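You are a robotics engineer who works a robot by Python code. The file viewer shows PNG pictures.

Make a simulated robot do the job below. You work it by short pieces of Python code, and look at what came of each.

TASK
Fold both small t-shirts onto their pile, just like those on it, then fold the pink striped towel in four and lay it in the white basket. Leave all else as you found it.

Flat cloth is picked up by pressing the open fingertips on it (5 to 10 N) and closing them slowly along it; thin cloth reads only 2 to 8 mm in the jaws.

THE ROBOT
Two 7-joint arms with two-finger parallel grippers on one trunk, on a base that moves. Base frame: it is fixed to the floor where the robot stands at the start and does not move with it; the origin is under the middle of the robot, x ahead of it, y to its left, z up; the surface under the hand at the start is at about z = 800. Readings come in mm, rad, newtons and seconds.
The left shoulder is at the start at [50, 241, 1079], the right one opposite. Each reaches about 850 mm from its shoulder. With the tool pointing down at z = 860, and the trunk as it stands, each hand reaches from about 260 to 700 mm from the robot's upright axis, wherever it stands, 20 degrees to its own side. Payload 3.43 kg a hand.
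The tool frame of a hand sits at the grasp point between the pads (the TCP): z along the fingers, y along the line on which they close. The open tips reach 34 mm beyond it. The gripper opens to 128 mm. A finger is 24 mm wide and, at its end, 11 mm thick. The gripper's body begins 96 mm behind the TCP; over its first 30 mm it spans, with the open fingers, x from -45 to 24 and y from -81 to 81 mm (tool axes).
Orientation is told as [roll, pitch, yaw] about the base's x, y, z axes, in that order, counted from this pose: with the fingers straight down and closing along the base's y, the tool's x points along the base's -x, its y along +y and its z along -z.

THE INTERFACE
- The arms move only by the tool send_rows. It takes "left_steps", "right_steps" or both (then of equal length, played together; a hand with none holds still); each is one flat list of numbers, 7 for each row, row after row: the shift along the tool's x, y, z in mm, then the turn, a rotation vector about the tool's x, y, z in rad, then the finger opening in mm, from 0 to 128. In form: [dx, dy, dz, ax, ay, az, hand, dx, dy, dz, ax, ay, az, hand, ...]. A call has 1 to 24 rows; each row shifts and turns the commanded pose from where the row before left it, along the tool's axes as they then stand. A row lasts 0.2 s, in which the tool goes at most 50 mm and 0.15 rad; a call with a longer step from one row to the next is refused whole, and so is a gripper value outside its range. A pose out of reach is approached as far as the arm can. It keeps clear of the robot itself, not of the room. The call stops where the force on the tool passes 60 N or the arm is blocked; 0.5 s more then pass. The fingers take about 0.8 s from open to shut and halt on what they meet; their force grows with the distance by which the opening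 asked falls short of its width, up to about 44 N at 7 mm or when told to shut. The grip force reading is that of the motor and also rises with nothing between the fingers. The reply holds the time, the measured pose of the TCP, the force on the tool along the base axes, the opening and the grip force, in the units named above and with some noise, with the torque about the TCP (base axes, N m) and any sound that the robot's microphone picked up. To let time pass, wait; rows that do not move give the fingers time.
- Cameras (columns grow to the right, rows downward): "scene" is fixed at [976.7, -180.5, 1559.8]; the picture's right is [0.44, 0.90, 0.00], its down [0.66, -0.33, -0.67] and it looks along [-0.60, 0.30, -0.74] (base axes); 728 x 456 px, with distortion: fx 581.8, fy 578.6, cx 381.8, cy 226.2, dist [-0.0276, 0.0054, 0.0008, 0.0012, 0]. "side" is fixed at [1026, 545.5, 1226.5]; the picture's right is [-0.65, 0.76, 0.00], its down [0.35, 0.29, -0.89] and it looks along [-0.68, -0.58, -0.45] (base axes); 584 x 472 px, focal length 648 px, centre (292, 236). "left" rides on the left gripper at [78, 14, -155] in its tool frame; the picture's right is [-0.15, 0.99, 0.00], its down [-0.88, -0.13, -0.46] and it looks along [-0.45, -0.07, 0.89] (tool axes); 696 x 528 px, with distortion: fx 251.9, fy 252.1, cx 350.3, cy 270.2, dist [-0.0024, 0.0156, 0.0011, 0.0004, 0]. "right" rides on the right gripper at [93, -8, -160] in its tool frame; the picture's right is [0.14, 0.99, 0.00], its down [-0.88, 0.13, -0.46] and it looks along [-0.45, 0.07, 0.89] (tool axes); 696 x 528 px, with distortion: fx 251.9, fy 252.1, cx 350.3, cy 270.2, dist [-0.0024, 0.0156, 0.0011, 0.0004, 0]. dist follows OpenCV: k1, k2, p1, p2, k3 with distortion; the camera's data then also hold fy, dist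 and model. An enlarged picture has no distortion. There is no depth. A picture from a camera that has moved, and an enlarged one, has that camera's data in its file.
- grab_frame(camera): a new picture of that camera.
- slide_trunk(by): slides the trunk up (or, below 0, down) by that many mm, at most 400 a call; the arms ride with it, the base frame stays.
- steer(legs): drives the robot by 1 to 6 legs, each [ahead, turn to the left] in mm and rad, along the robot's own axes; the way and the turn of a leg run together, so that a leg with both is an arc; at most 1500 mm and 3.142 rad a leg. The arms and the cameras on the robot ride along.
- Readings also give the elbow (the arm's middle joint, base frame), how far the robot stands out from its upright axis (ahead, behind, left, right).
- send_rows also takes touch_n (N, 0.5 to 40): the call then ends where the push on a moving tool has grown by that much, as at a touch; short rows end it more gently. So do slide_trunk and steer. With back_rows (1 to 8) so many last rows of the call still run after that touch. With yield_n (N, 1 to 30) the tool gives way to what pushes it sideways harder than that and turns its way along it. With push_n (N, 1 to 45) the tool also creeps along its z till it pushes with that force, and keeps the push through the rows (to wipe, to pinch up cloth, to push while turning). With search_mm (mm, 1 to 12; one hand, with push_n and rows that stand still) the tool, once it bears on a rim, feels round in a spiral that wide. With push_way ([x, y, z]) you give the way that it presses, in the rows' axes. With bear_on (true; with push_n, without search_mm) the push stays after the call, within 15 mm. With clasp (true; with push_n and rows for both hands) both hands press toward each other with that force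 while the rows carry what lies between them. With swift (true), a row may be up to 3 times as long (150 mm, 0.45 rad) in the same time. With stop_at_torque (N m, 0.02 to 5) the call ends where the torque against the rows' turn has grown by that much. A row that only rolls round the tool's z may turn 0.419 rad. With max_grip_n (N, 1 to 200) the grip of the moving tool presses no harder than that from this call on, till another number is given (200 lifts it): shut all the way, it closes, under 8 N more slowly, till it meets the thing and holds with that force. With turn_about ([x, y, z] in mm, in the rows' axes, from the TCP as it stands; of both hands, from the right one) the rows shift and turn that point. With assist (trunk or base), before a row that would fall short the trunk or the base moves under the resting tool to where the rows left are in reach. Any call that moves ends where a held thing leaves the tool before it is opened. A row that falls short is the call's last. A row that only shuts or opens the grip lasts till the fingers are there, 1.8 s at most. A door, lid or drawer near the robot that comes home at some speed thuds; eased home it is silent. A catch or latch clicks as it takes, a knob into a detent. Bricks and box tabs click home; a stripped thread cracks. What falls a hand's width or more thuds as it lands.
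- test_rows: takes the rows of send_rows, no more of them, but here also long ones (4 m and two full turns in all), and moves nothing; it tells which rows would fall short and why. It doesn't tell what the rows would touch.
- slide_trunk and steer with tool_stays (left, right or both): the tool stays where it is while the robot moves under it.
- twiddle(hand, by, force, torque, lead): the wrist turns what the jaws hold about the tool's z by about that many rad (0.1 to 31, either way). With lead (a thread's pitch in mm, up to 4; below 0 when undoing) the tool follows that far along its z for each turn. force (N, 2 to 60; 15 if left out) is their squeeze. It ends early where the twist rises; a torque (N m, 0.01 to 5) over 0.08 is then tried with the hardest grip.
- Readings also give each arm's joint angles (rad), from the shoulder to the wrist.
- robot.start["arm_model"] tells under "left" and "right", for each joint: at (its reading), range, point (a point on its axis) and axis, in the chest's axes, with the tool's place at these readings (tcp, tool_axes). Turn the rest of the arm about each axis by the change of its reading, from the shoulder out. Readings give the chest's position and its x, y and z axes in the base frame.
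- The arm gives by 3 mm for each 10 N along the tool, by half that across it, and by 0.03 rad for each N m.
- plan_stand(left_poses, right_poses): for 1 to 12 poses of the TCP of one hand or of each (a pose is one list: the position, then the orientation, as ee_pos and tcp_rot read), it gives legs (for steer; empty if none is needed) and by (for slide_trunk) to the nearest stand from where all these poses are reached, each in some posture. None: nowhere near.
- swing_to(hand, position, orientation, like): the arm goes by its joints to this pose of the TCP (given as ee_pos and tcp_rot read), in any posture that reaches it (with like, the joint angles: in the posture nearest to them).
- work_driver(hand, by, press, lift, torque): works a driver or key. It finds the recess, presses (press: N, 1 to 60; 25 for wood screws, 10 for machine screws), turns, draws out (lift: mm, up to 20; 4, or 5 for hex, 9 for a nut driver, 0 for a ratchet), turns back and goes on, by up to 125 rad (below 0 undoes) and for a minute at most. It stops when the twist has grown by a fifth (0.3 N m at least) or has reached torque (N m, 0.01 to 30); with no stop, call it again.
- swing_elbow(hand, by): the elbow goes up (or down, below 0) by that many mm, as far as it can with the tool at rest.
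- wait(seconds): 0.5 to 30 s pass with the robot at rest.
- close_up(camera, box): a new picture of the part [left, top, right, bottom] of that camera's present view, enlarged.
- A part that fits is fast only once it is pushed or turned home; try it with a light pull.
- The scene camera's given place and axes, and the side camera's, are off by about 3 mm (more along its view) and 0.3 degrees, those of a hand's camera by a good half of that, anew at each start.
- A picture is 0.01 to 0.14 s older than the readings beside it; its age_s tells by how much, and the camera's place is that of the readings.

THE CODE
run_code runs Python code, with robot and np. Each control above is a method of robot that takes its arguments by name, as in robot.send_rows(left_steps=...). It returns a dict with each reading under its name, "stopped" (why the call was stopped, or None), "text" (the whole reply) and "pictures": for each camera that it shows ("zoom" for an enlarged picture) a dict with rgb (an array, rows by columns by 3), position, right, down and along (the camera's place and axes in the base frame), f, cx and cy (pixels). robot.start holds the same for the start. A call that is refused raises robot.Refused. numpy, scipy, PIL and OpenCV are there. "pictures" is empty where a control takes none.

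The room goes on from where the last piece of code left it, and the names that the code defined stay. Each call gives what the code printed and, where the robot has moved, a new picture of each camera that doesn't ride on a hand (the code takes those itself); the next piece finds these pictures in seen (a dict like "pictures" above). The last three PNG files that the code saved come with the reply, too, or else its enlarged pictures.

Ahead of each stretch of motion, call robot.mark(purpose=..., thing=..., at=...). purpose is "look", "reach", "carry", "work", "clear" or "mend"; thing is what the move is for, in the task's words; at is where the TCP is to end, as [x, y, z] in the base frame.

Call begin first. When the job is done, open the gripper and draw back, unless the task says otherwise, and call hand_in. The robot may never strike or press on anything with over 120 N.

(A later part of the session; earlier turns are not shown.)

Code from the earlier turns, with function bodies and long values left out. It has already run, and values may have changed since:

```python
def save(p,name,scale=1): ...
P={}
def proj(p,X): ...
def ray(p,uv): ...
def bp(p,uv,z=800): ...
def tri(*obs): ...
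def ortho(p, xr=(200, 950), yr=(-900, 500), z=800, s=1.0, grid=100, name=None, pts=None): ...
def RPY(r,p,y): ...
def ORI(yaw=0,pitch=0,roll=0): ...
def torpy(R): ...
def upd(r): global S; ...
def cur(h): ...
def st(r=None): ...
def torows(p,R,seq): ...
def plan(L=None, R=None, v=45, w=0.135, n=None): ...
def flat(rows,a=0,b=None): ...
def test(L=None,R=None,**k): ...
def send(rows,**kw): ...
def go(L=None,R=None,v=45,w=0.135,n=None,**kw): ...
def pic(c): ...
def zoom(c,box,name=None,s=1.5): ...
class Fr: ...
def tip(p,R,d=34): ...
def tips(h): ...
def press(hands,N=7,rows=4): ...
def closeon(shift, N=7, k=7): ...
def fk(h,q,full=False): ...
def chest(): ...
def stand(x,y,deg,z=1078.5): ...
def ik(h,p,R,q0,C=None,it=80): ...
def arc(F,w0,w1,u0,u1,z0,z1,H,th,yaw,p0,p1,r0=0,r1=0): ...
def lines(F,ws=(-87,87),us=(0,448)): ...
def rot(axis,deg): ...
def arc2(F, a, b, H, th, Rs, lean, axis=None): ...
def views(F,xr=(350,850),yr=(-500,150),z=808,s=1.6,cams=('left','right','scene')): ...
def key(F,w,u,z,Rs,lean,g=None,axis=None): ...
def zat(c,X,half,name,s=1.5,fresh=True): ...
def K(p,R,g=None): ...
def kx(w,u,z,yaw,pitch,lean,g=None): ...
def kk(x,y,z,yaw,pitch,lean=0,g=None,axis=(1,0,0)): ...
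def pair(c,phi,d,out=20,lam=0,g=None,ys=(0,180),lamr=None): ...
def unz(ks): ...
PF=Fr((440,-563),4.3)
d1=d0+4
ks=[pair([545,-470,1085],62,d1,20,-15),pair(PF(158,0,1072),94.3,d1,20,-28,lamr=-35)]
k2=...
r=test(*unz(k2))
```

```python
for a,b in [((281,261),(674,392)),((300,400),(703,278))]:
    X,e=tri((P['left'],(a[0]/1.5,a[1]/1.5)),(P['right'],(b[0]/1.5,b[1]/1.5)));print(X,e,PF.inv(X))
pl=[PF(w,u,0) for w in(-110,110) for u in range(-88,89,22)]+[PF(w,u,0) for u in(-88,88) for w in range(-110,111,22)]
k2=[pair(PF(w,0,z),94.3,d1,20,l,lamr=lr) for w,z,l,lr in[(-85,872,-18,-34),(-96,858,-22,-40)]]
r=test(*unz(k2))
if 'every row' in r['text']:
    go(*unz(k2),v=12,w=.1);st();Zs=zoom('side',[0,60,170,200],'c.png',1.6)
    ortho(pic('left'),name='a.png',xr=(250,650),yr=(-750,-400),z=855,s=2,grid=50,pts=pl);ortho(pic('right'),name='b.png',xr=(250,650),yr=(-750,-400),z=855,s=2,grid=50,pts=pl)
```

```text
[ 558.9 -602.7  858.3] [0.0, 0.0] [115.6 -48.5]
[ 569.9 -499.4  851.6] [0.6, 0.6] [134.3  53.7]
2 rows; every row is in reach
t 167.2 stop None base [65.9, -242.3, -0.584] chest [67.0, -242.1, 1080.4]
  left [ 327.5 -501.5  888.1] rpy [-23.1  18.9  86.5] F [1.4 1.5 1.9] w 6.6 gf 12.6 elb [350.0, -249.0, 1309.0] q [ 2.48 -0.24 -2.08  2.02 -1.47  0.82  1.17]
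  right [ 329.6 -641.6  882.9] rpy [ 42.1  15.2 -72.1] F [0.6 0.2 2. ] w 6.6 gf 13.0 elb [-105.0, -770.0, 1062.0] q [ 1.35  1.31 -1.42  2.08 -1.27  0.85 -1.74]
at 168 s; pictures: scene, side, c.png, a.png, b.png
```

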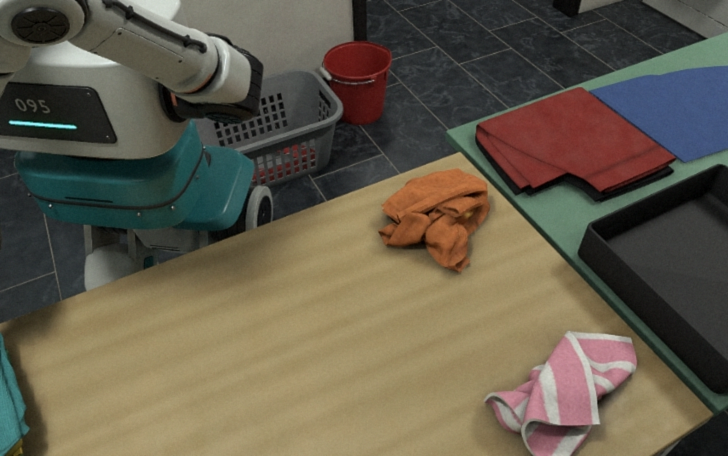

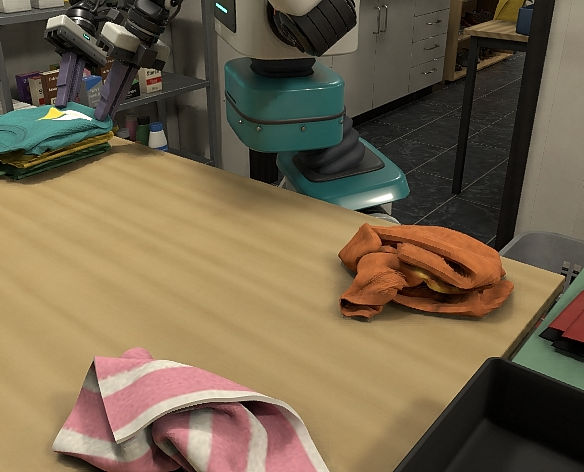

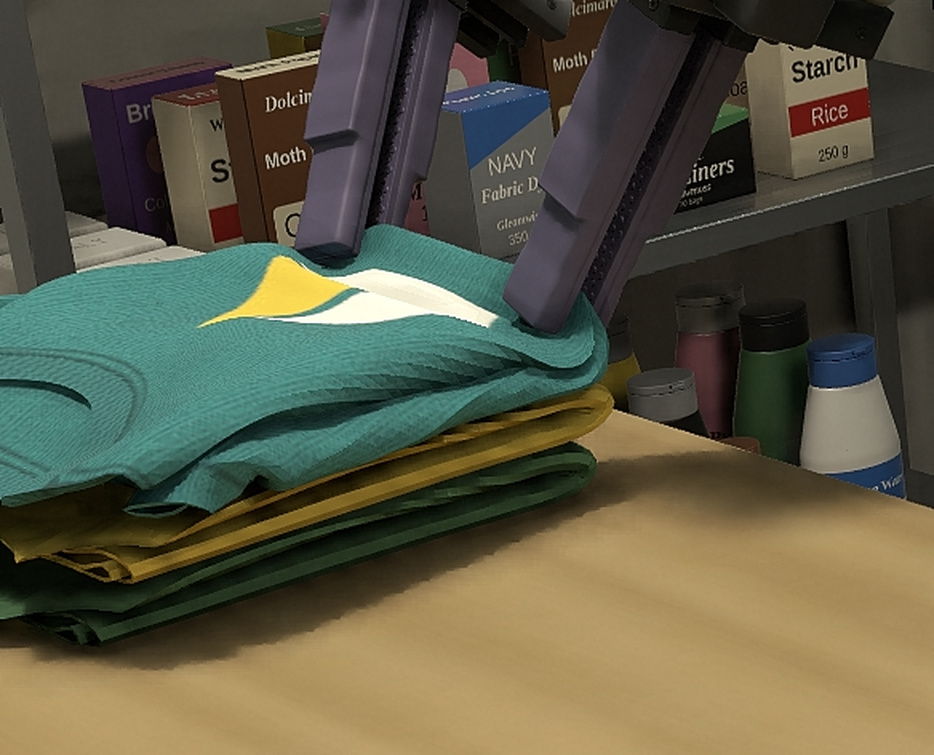

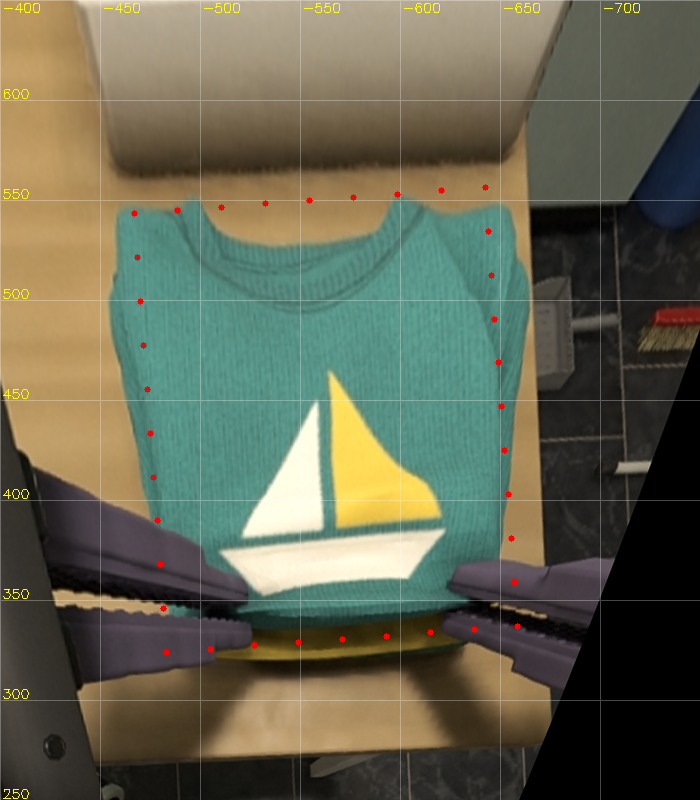

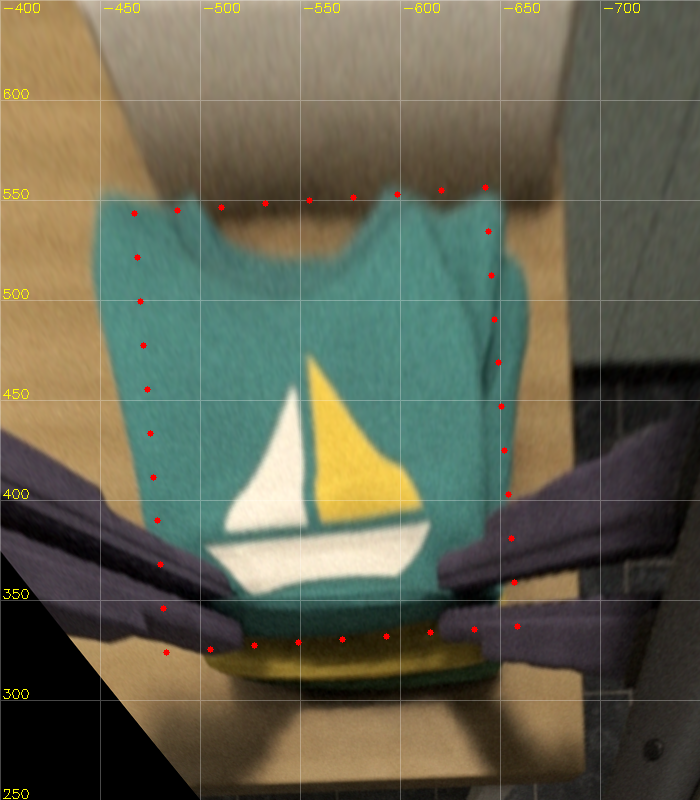

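```python
robot.mark(purpose='clear',thing='teal t-shirt',at=list(PF(-80,70,990)))
k3=[pair(PF(-99,0,860),94.3,d1,20,-22,30,lamr=-40),pair(PF(-112,0,888),94.3,d1+6,20,-18,34,lamr=-34),pair(PF(-40,10,975),94.3,d1+50,18,-10,34,lamr=-18)]
r=test(*unz(k3))
if 'every row' in r['text']:
    go(*unz(k3),v=[20,20,45],n=[3,2,3]);st();Zs=zoom('side',[0,60,170,200],'c.png',1.6)
    ortho(pic('left'),name='a.png',xr=(250,650),yr=(-750,-400),z=858,s=2,grid=50,pts=pl);ortho(pic('right'),name='b.png',xr=(250,650),yr=(-750,-400),z=858,s=2,grid=50,pts=pl)
```

```text
5 rows; every row is in reach
t 170.2 stop None base [65.9, -242.3, -0.584] chest [66.8, -242.5, 1079.6]
  left [ 385.7 -464.  1006.4] rpy [-10.5  17.3  91.2] F [ 0.3  3.7 -1. ] w 34.0 gf 0.0 elb [445.0, -125.0, 1307.0] q [ 2.44  0.27 -1.92  1.96 -1.12  1.08  0.6 ]
  right [ 396.2 -650.1 1005.5] rpy [ 18.8  17.1 -80.4] F [ 0.1 -0.5  0. ] w 34.3 gf 0.1 elb [49.0, -769.0, 1127.0] q [ 1.76  0.8  -1.4   1.57 -1.17  1.52 -1.44]
at 170 s; pictures: scene, side, c.png, a.png, b.png
```

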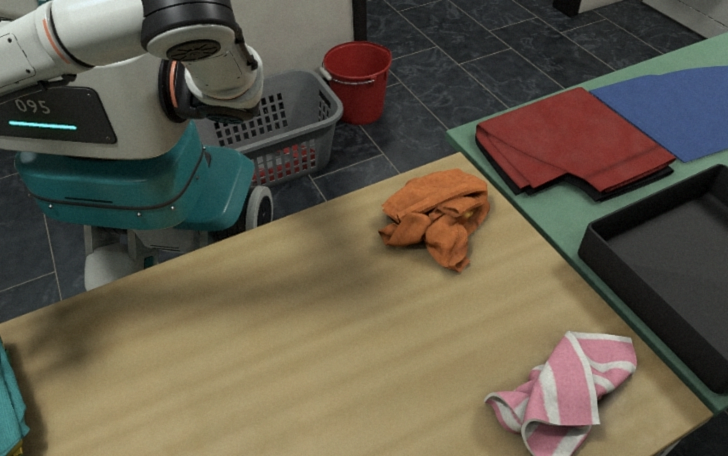

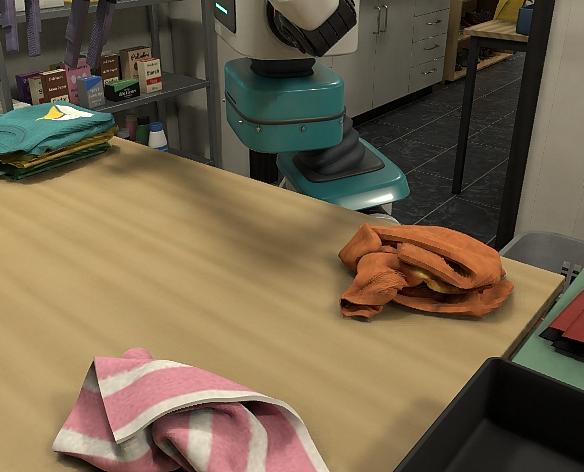

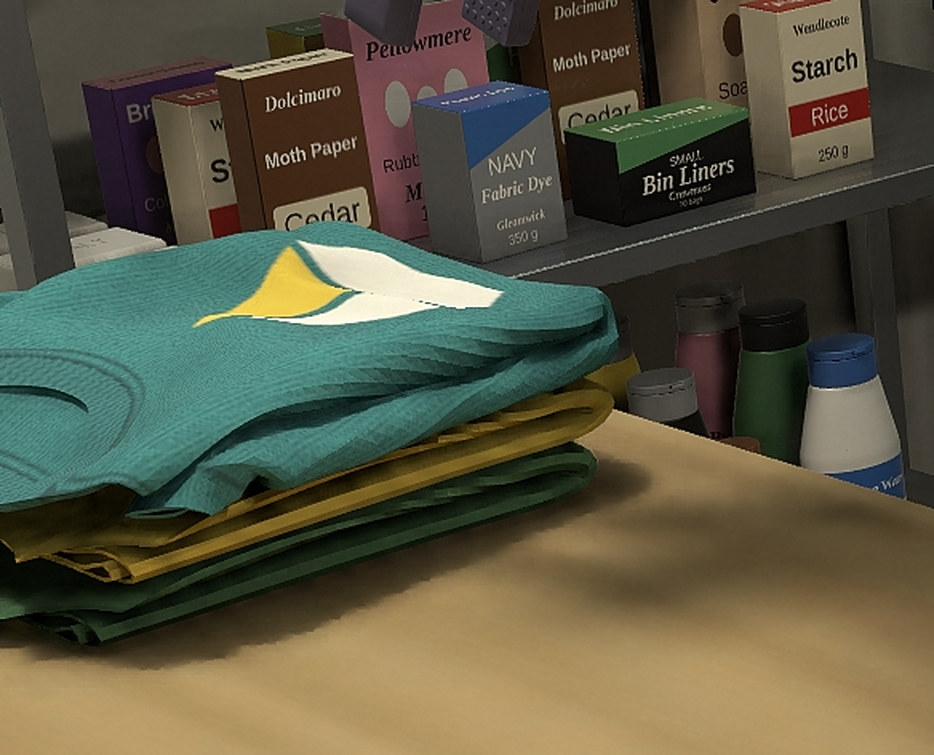

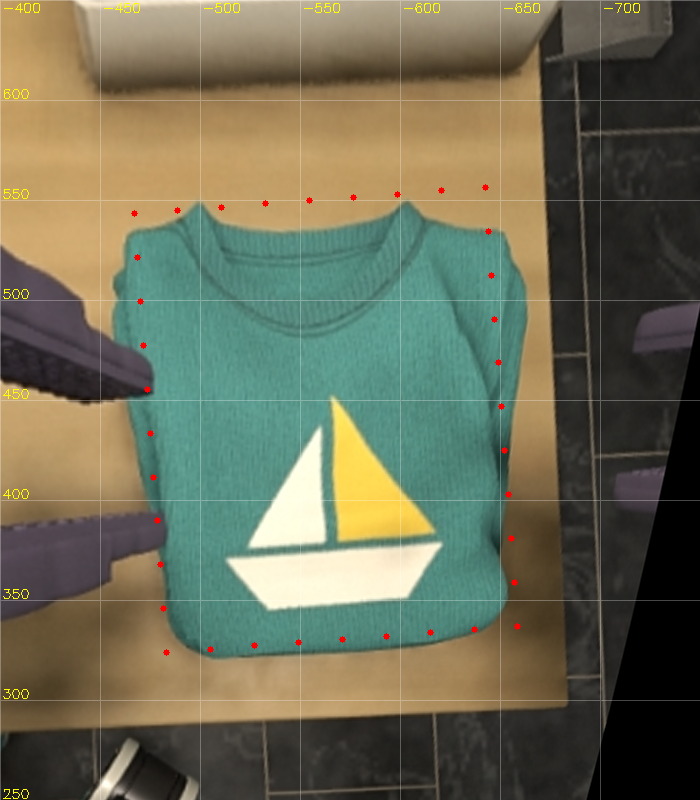

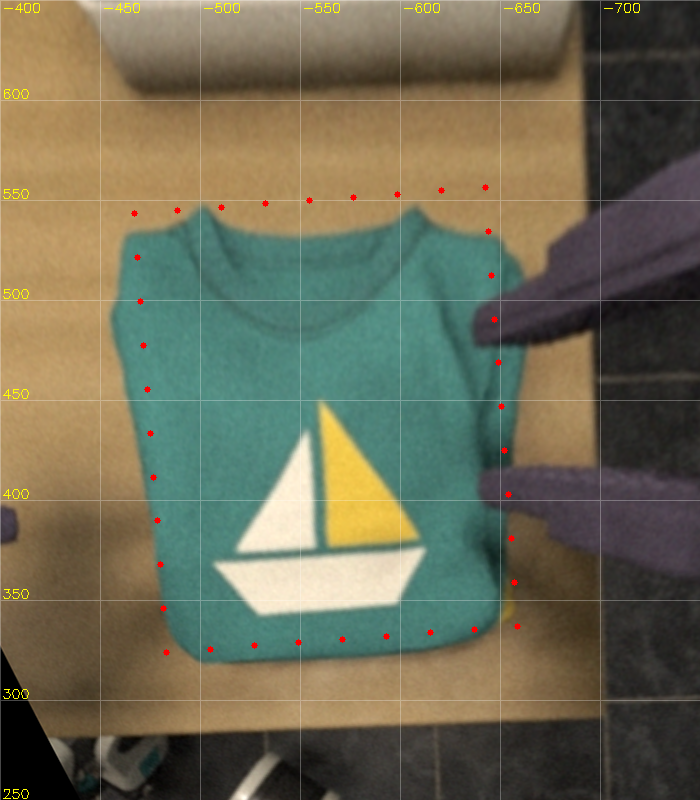

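```python
robot.mark(purpose='reach',thing='orange t-shirt',at=[400,170,1000])
upd(robot.steer(legs=[[0,0.85]]))
L=[K([400,150,965],ORI(95),60)];Rr=[K([480,-260,1000],ORI(0),60)]
r=test(L,Rr)
if 'every row' in r['text']: go(L,Rr,w=.149)
st();H=[375,220,845]
Za=zat('left',H,190,'a.png');Zb=zat('scene',H,80,'b.png');Zs=zat('side',H,110,'c.png',1.9)
```

```text
7 rows; every row is in reach
t 174.9 stop None base [65.3, -241.3, 0.27] chest [66.9, -242.5, 1078.9]
  left [399.2 150.  998.6] rpy [ 0.1 -0.1 95. ] F [-2.4  0.8 -1.4] w 60.1 gf 0.0 elb [129.0, 277.0, 1203.0] q [ 2.32  0.96 -2.03  1.81 -1.14  1.65 -0.98]
  right [ 479.6 -260.2 1034.6] rpy [ 0.1 -0.2  0. ] F [ 1.1 -0.4  0.1] w 60.4 gf 0.1 elb [454.0, -550.0, 1194.0] q [ 2.01  0.6  -1.48  1.81 -1.13  1.8  -1.6 ]
at 175 s; pictures: scene, side, a.png, b.png, c.png
```

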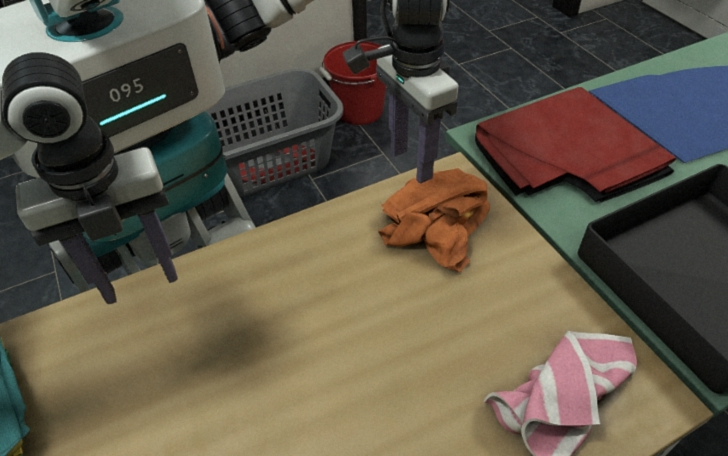

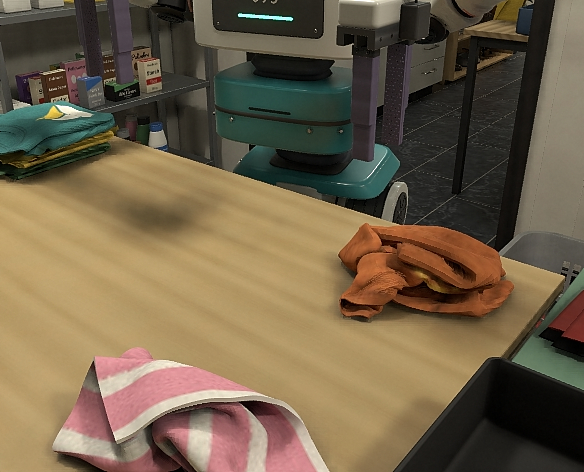

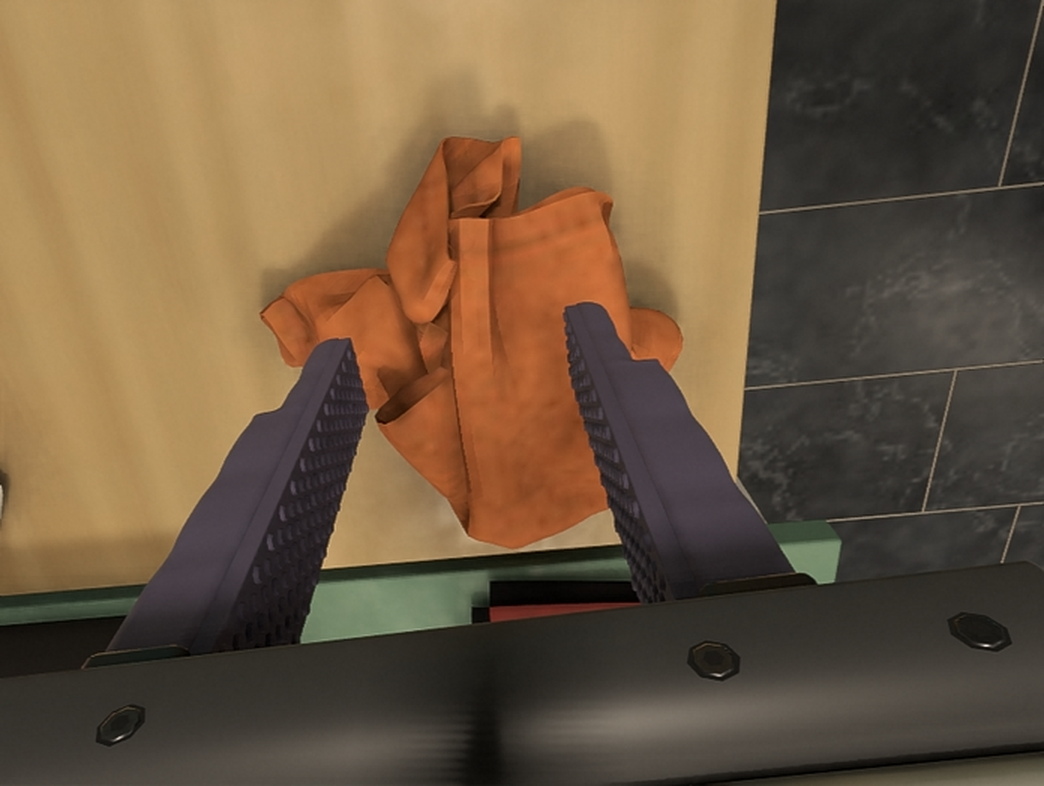

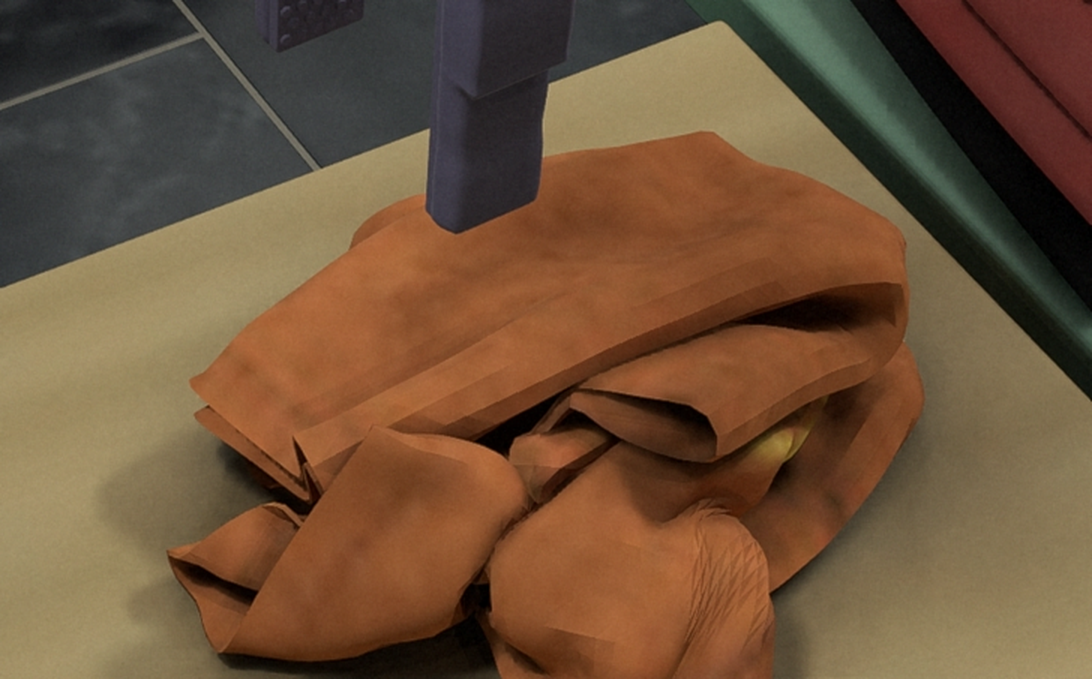

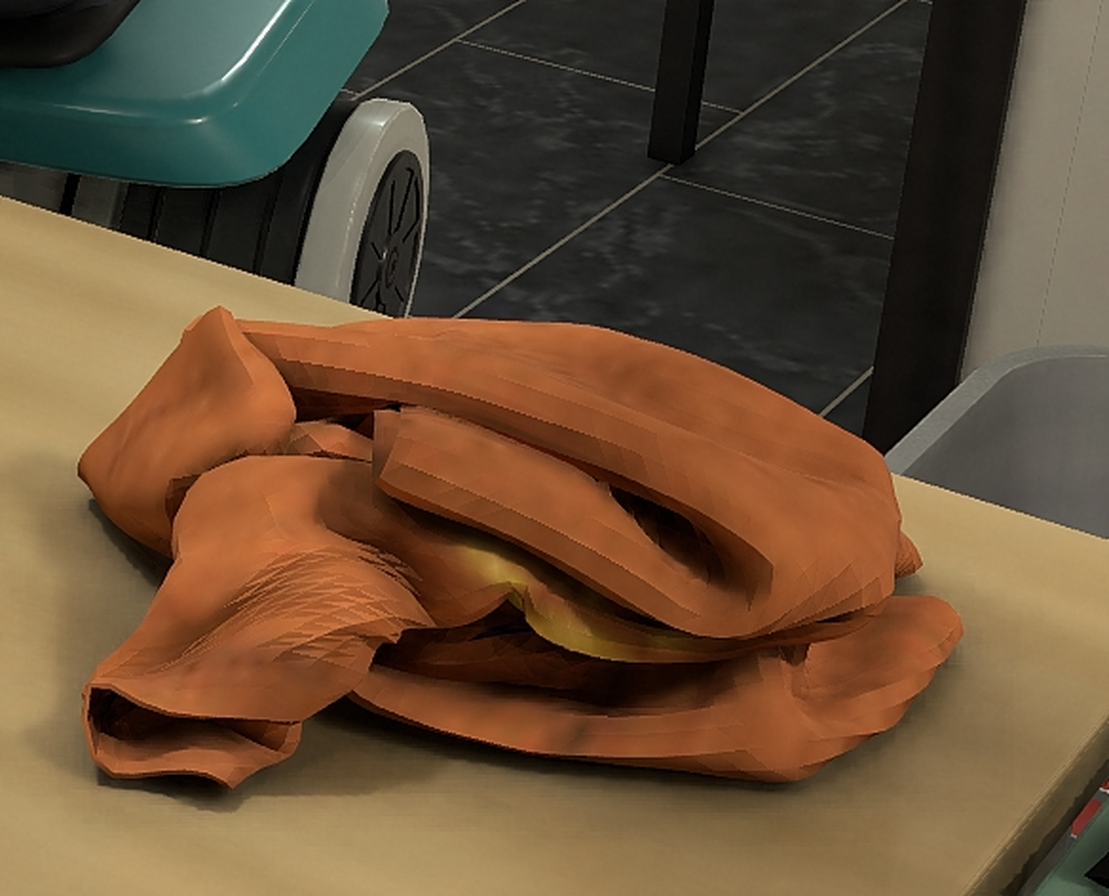

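```python
Za=zat('left',[385,170,865],75,'a.png');Za2=zat('left',[410,215,860],60,'b.png');Zb=zat('scene',[390,185,860],50,'c.png')
```

```text
at 175 s; pictures: a.png, b.png, c.png
```

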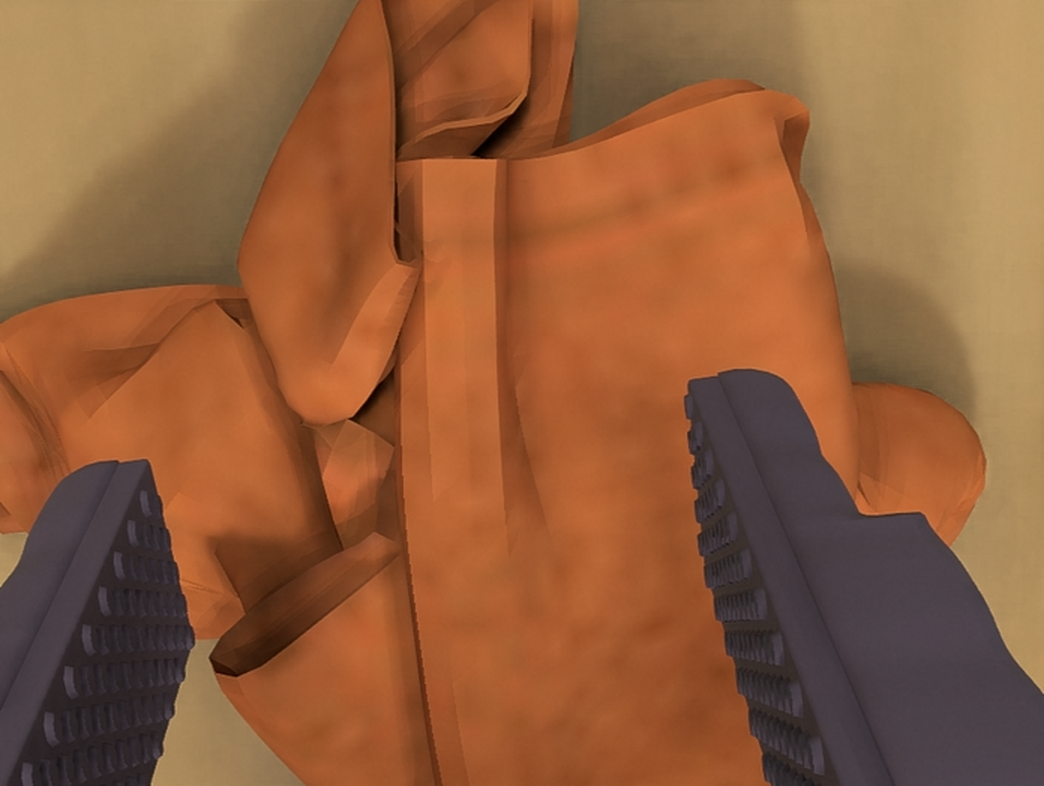

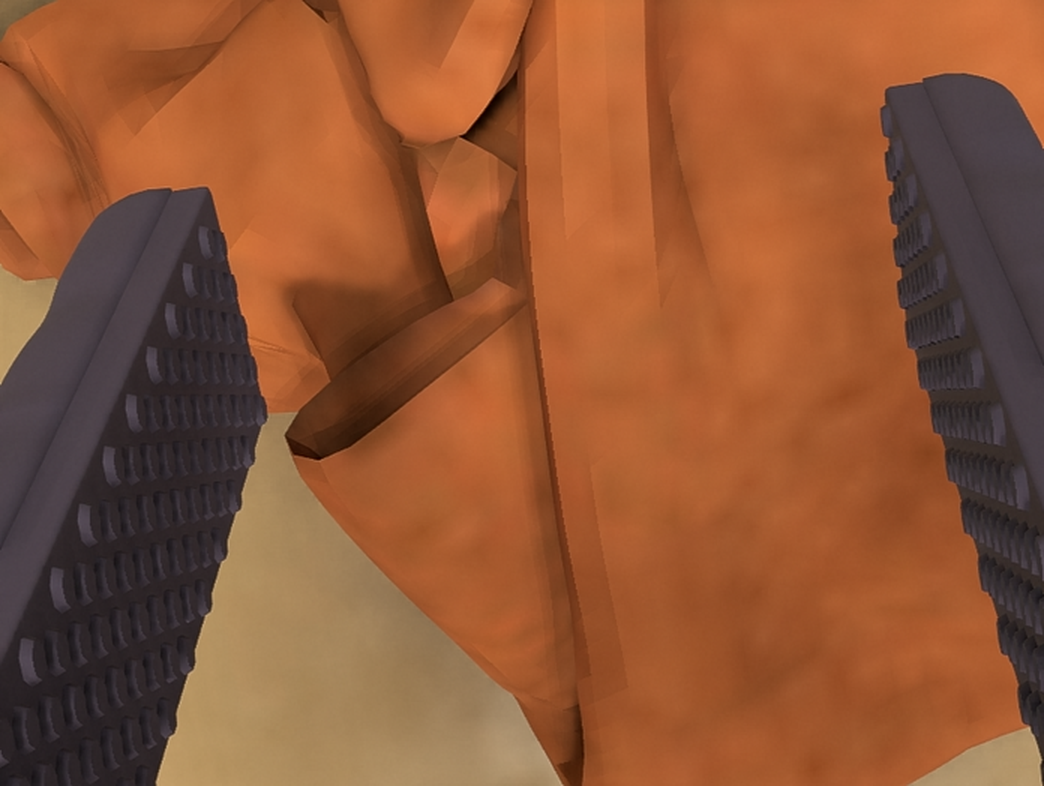

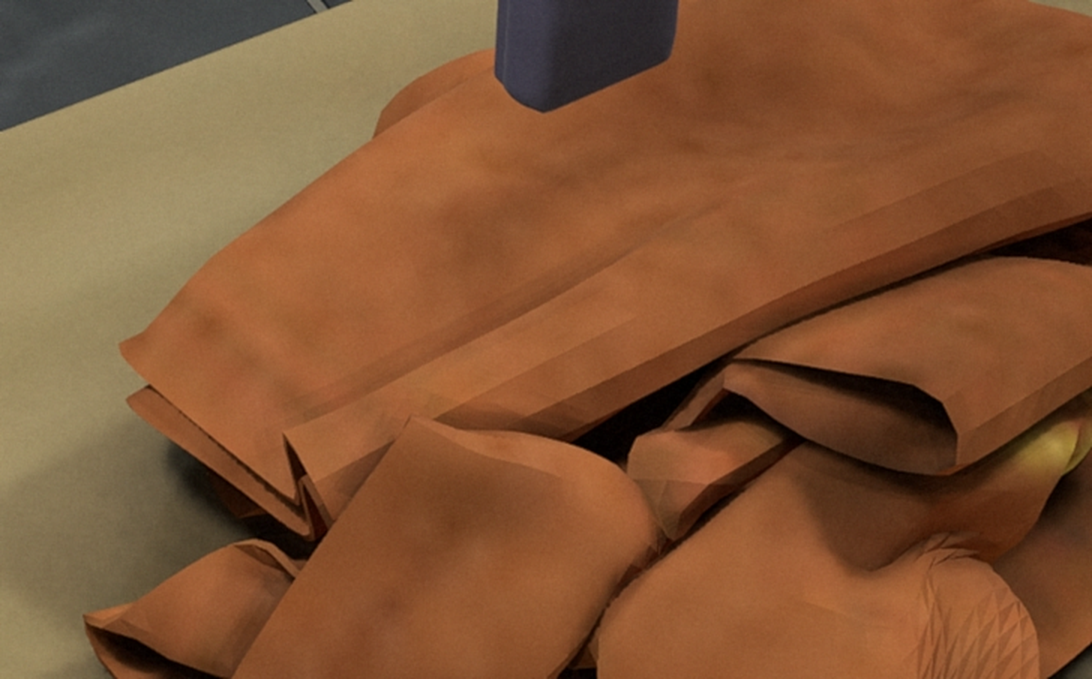

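```python
st()
for c in ['scene','side','left','right']:
    pic(c)
save(P['scene'],'scene.png',2)
save(P['left'],'left.png',2)
save(P['side'],'side.png',2)
```

```text
t 174.9 stop None base [65.3, -241.3, 0.27] chest [66.9, -242.5, 1078.9]
  left [399.2 150.  998.6] rpy [ 0.1 -0.1 95. ] F [-2.4  0.8 -1.4] w 60.1 gf 0.0 elb [129.0, 277.0, 1203.0] q [ 2.32  0.96 -2.03  1.81 -1.14  1.65 -0.98]
  right [ 479.6 -260.2 1034.6] rpy [ 0.1 -0.2  0. ] F [ 1.1 -0.4  0.1] w 60.4 gf 0.1 elb [454.0, -550.0, 1194.0] q [ 2.01  0.6  -1.48  1.81 -1.13  1.8  -1.6 ]
at 175 s; pictures: scene.png, left.png, side.png
```

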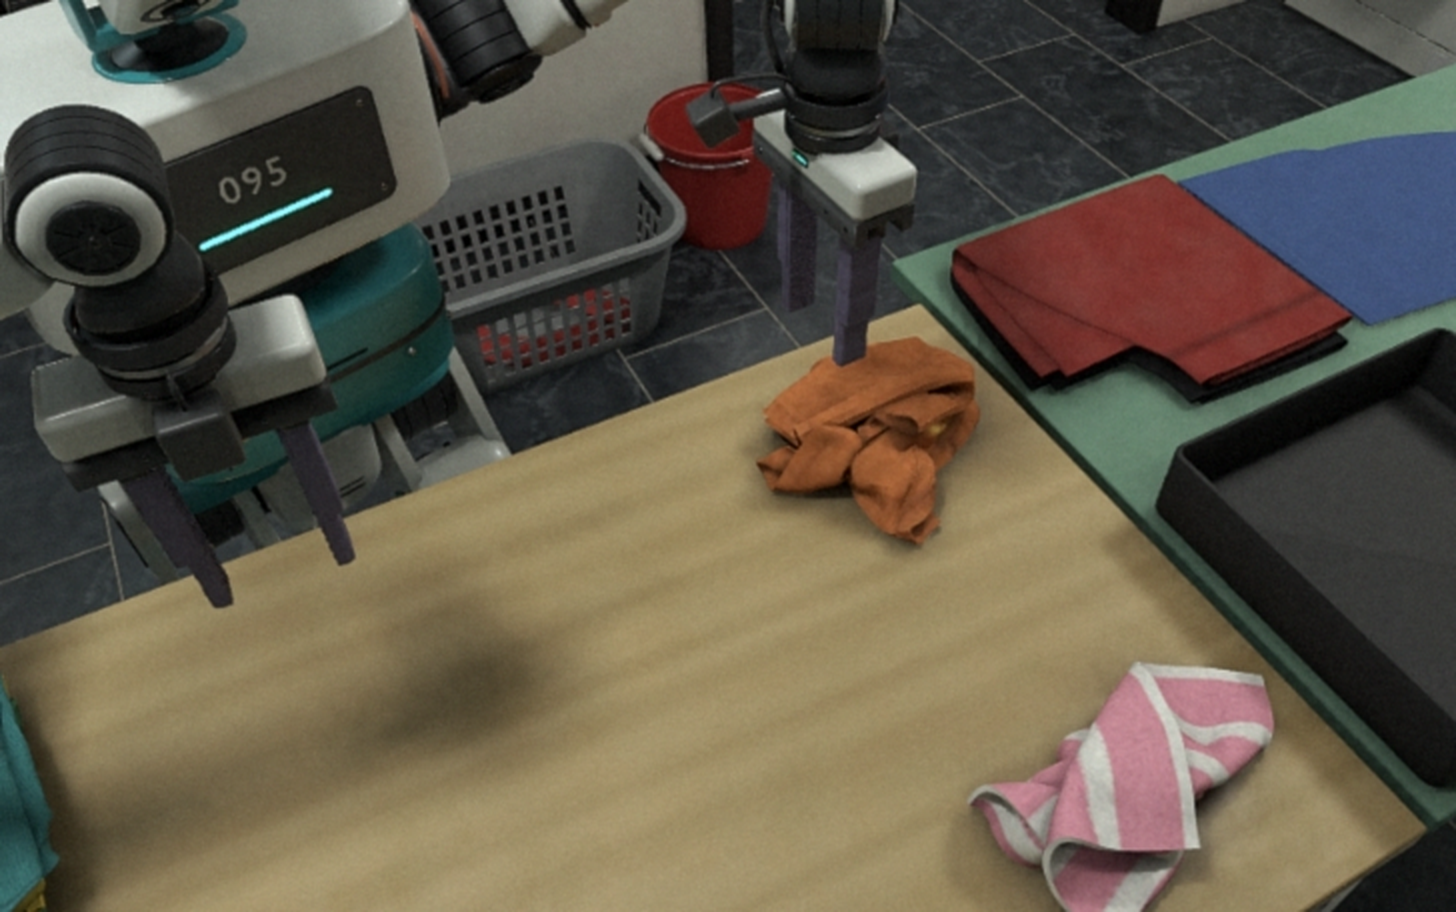

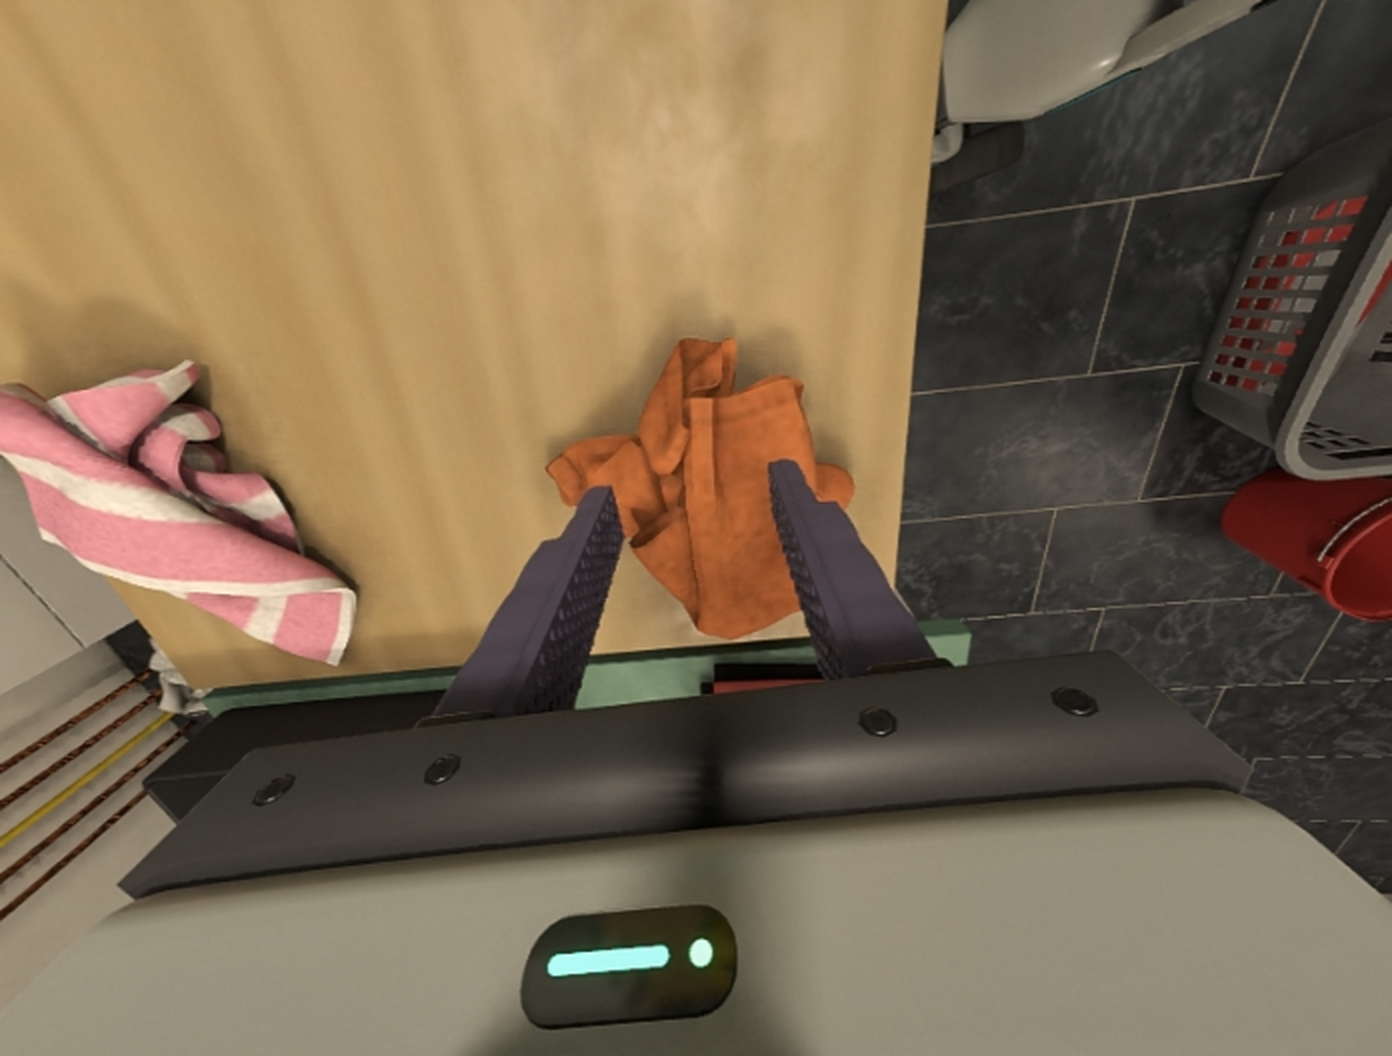

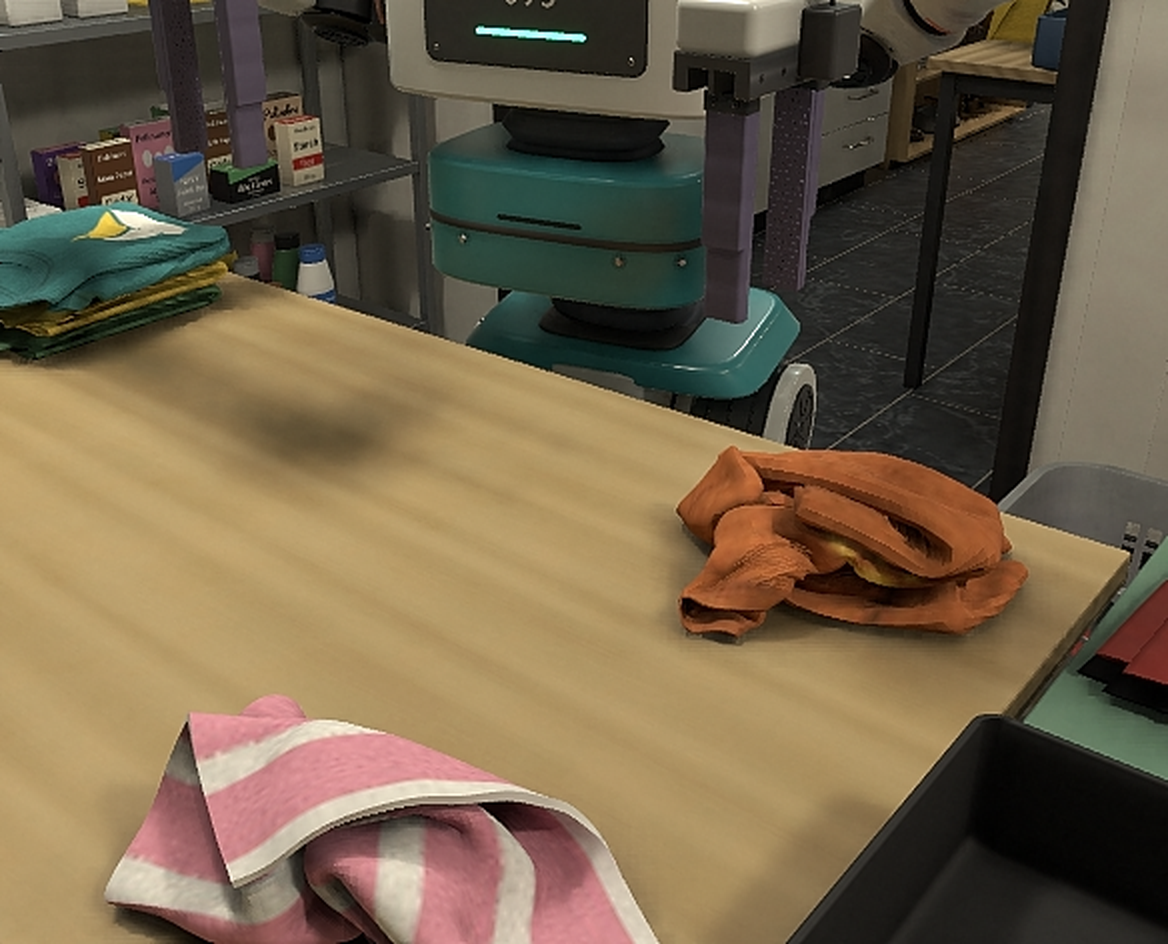

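```python
X0=np.array([400,210,840.])
Zl=zoom('left',[262,156,442,326],'zl.png',1.7)
Zs=zat('scene',X0,72,'zs.png')
Zd=zat('side',X0,105,'zd.png')
print(Zl['rgb'].shape,Zs['rgb'].shape,Zd['rgb'].shape)
```

```text
(524, 696, 3) (453, 728, 3) (472, 584, 3)
at 175 s; pictures: zl.png, zs.png, zd.png
```

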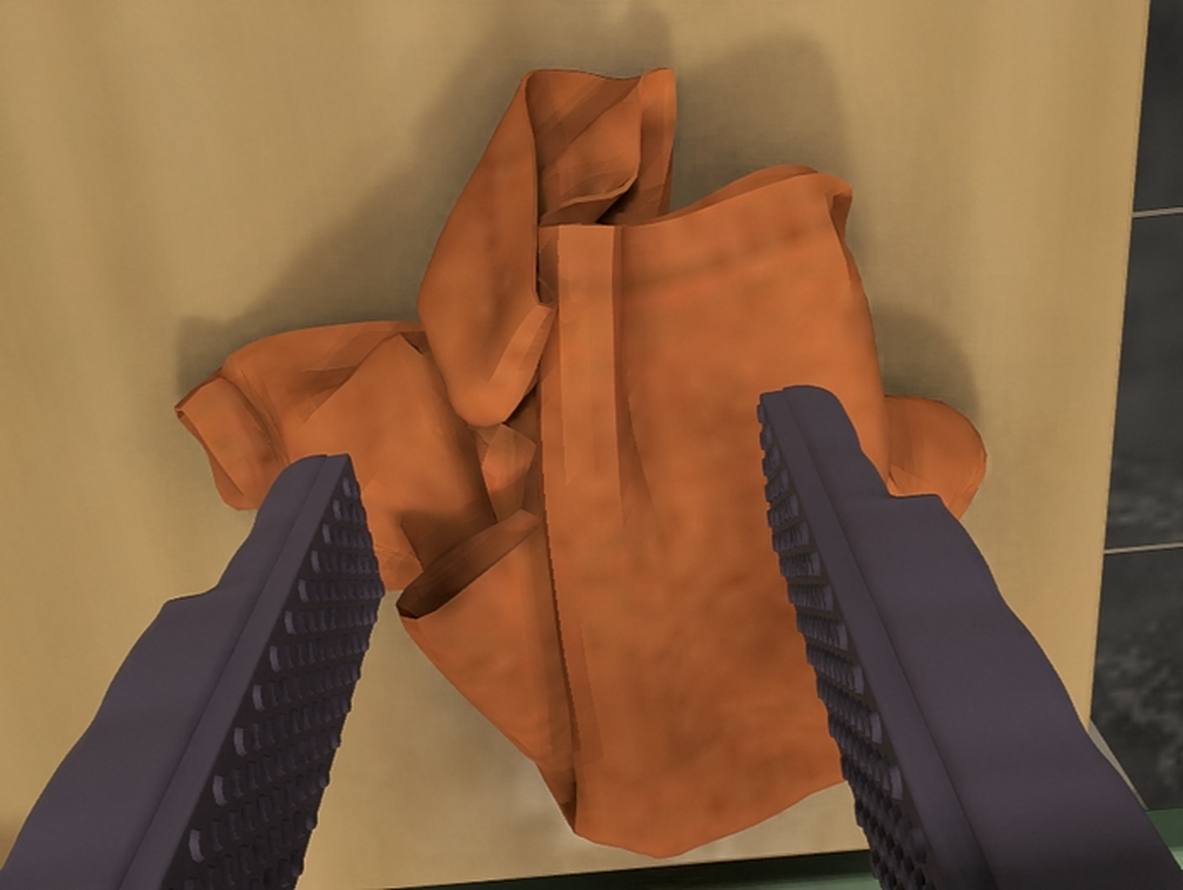

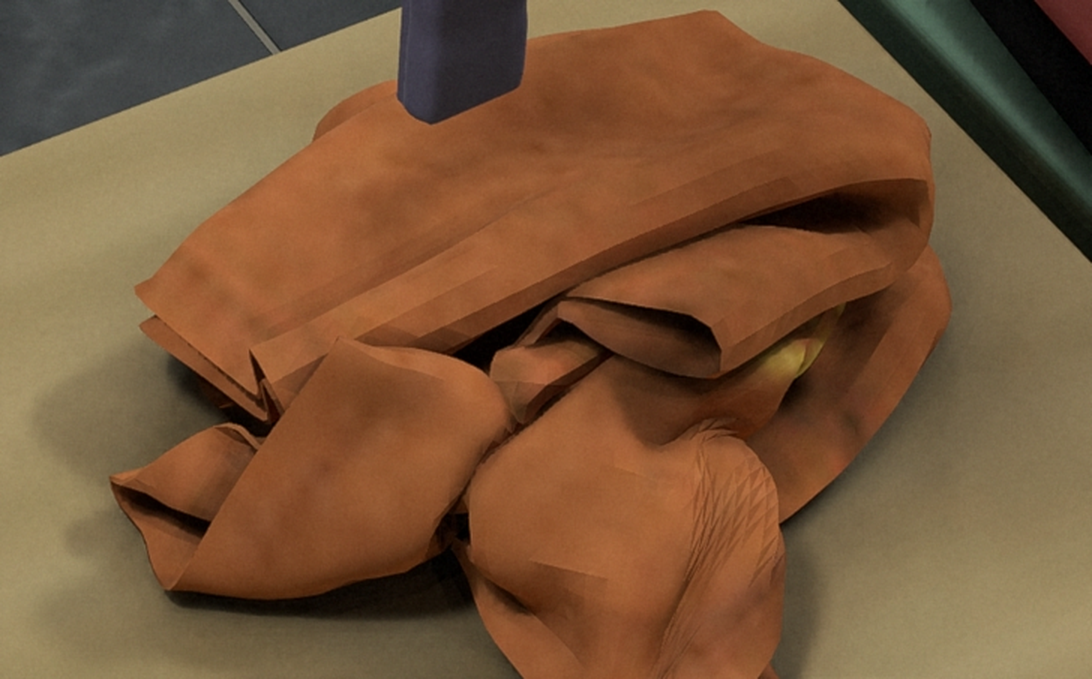

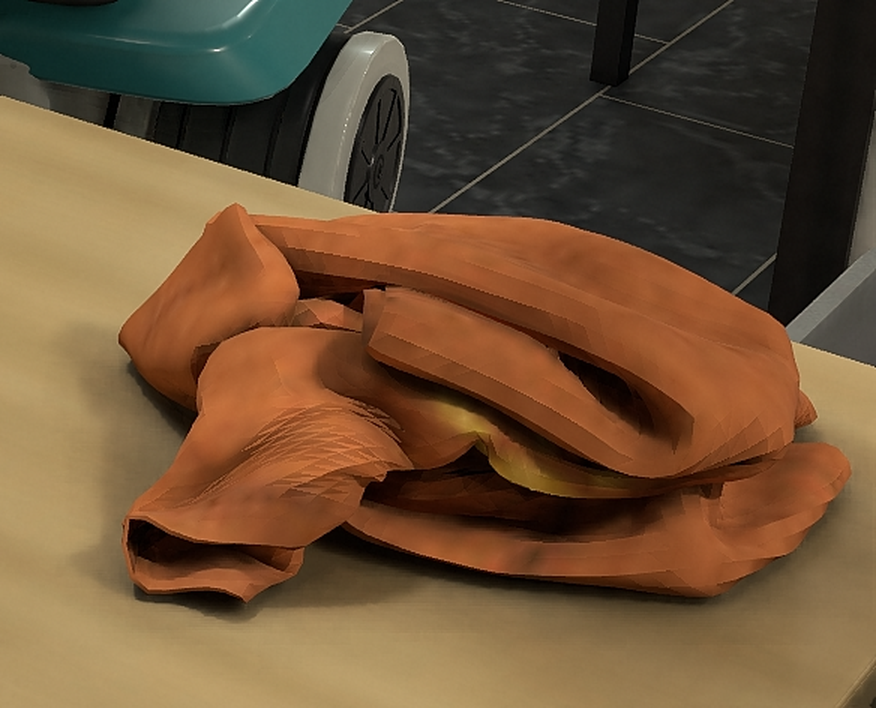

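```python
def T3(l=None,s=None,d=None):
    o=[]
    if l:o.append((Zl,np.array(l)/1.7))
    if s:o.append((Zs,np.array(s)/1.5))
    if d:o.append((Zd,np.array(d)/1.5))
    return tri(*o)
print('B top',T3((403,617),(712,326),(380,312)))
print('B low',T3((398,603),(721,372),(367,350)))
print('B inner',T3((522,511),(560,305)))
print('A upper',T3((815,173),(135,290)))
print('A upper2',T3((850,190),(135,290)))
print('A lower',T3((790,167),(140,326)))
print('ridge',T3((617,226),(250,349)))
print('S2 a',T3((528,72),(170,590),(120,340)))
print('S2 b',T3((672,70),(110,480)))
print('S2 peak',T3((540,303),(338,338),(237,204)))
print('S1',T3((176,407),None,(127,517)))
print('back fold',T3((577,830),(925,182),(692,420)))
Zr=zat('right',X0,60,'zr.png')
print(proj(P['right'],X0))
Zs2=zat('scene',[350,170,835],30,'zs2.png')
Zl2=zoom('left',[352,172,422,232],'zl2.png',1.5)
```

```text
B top (array([444.1, 217.5, 877.1]), [3.2, 5.4, 3.3])
B low (array([447.8, 218. , 866.7]), [3.3, 5.4, 4.4])
B inner (array([413.7, 197.8, 867.4]), [4.3, 4.3])
A upper (array([343.2, 128.6, 841.3]), [3.3, 3.3])
A upper2 (array([332.6, 134.5, 829.1]), [2.6, 2.6])
A lower (array([347.7, 127.9, 833.9]), [3.0, 3.0])
ridge (array([388.7, 134.1, 861.2]), [3.7, 3.7])
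S2 a (array([408.7, 104.8, 813.2]), [2.9, 4.1, 3.4])
S2 b (array([373.5, 107.2, 816.8]), [3.2, 3.2])
S2 peak (array([407.2, 145.3, 873.8]), [3.2, 5.0, 3.7])
S1 (array([505. , 176.9, 821.5]), [1.5, 1.5])
back fold (array([409.1, 297. , 856.7]), [3.6, 5.8, 4.0])
[700.96974031 204.73976174]
at 175 s; pictures: zr.png, zs2.png, zl2.png
```

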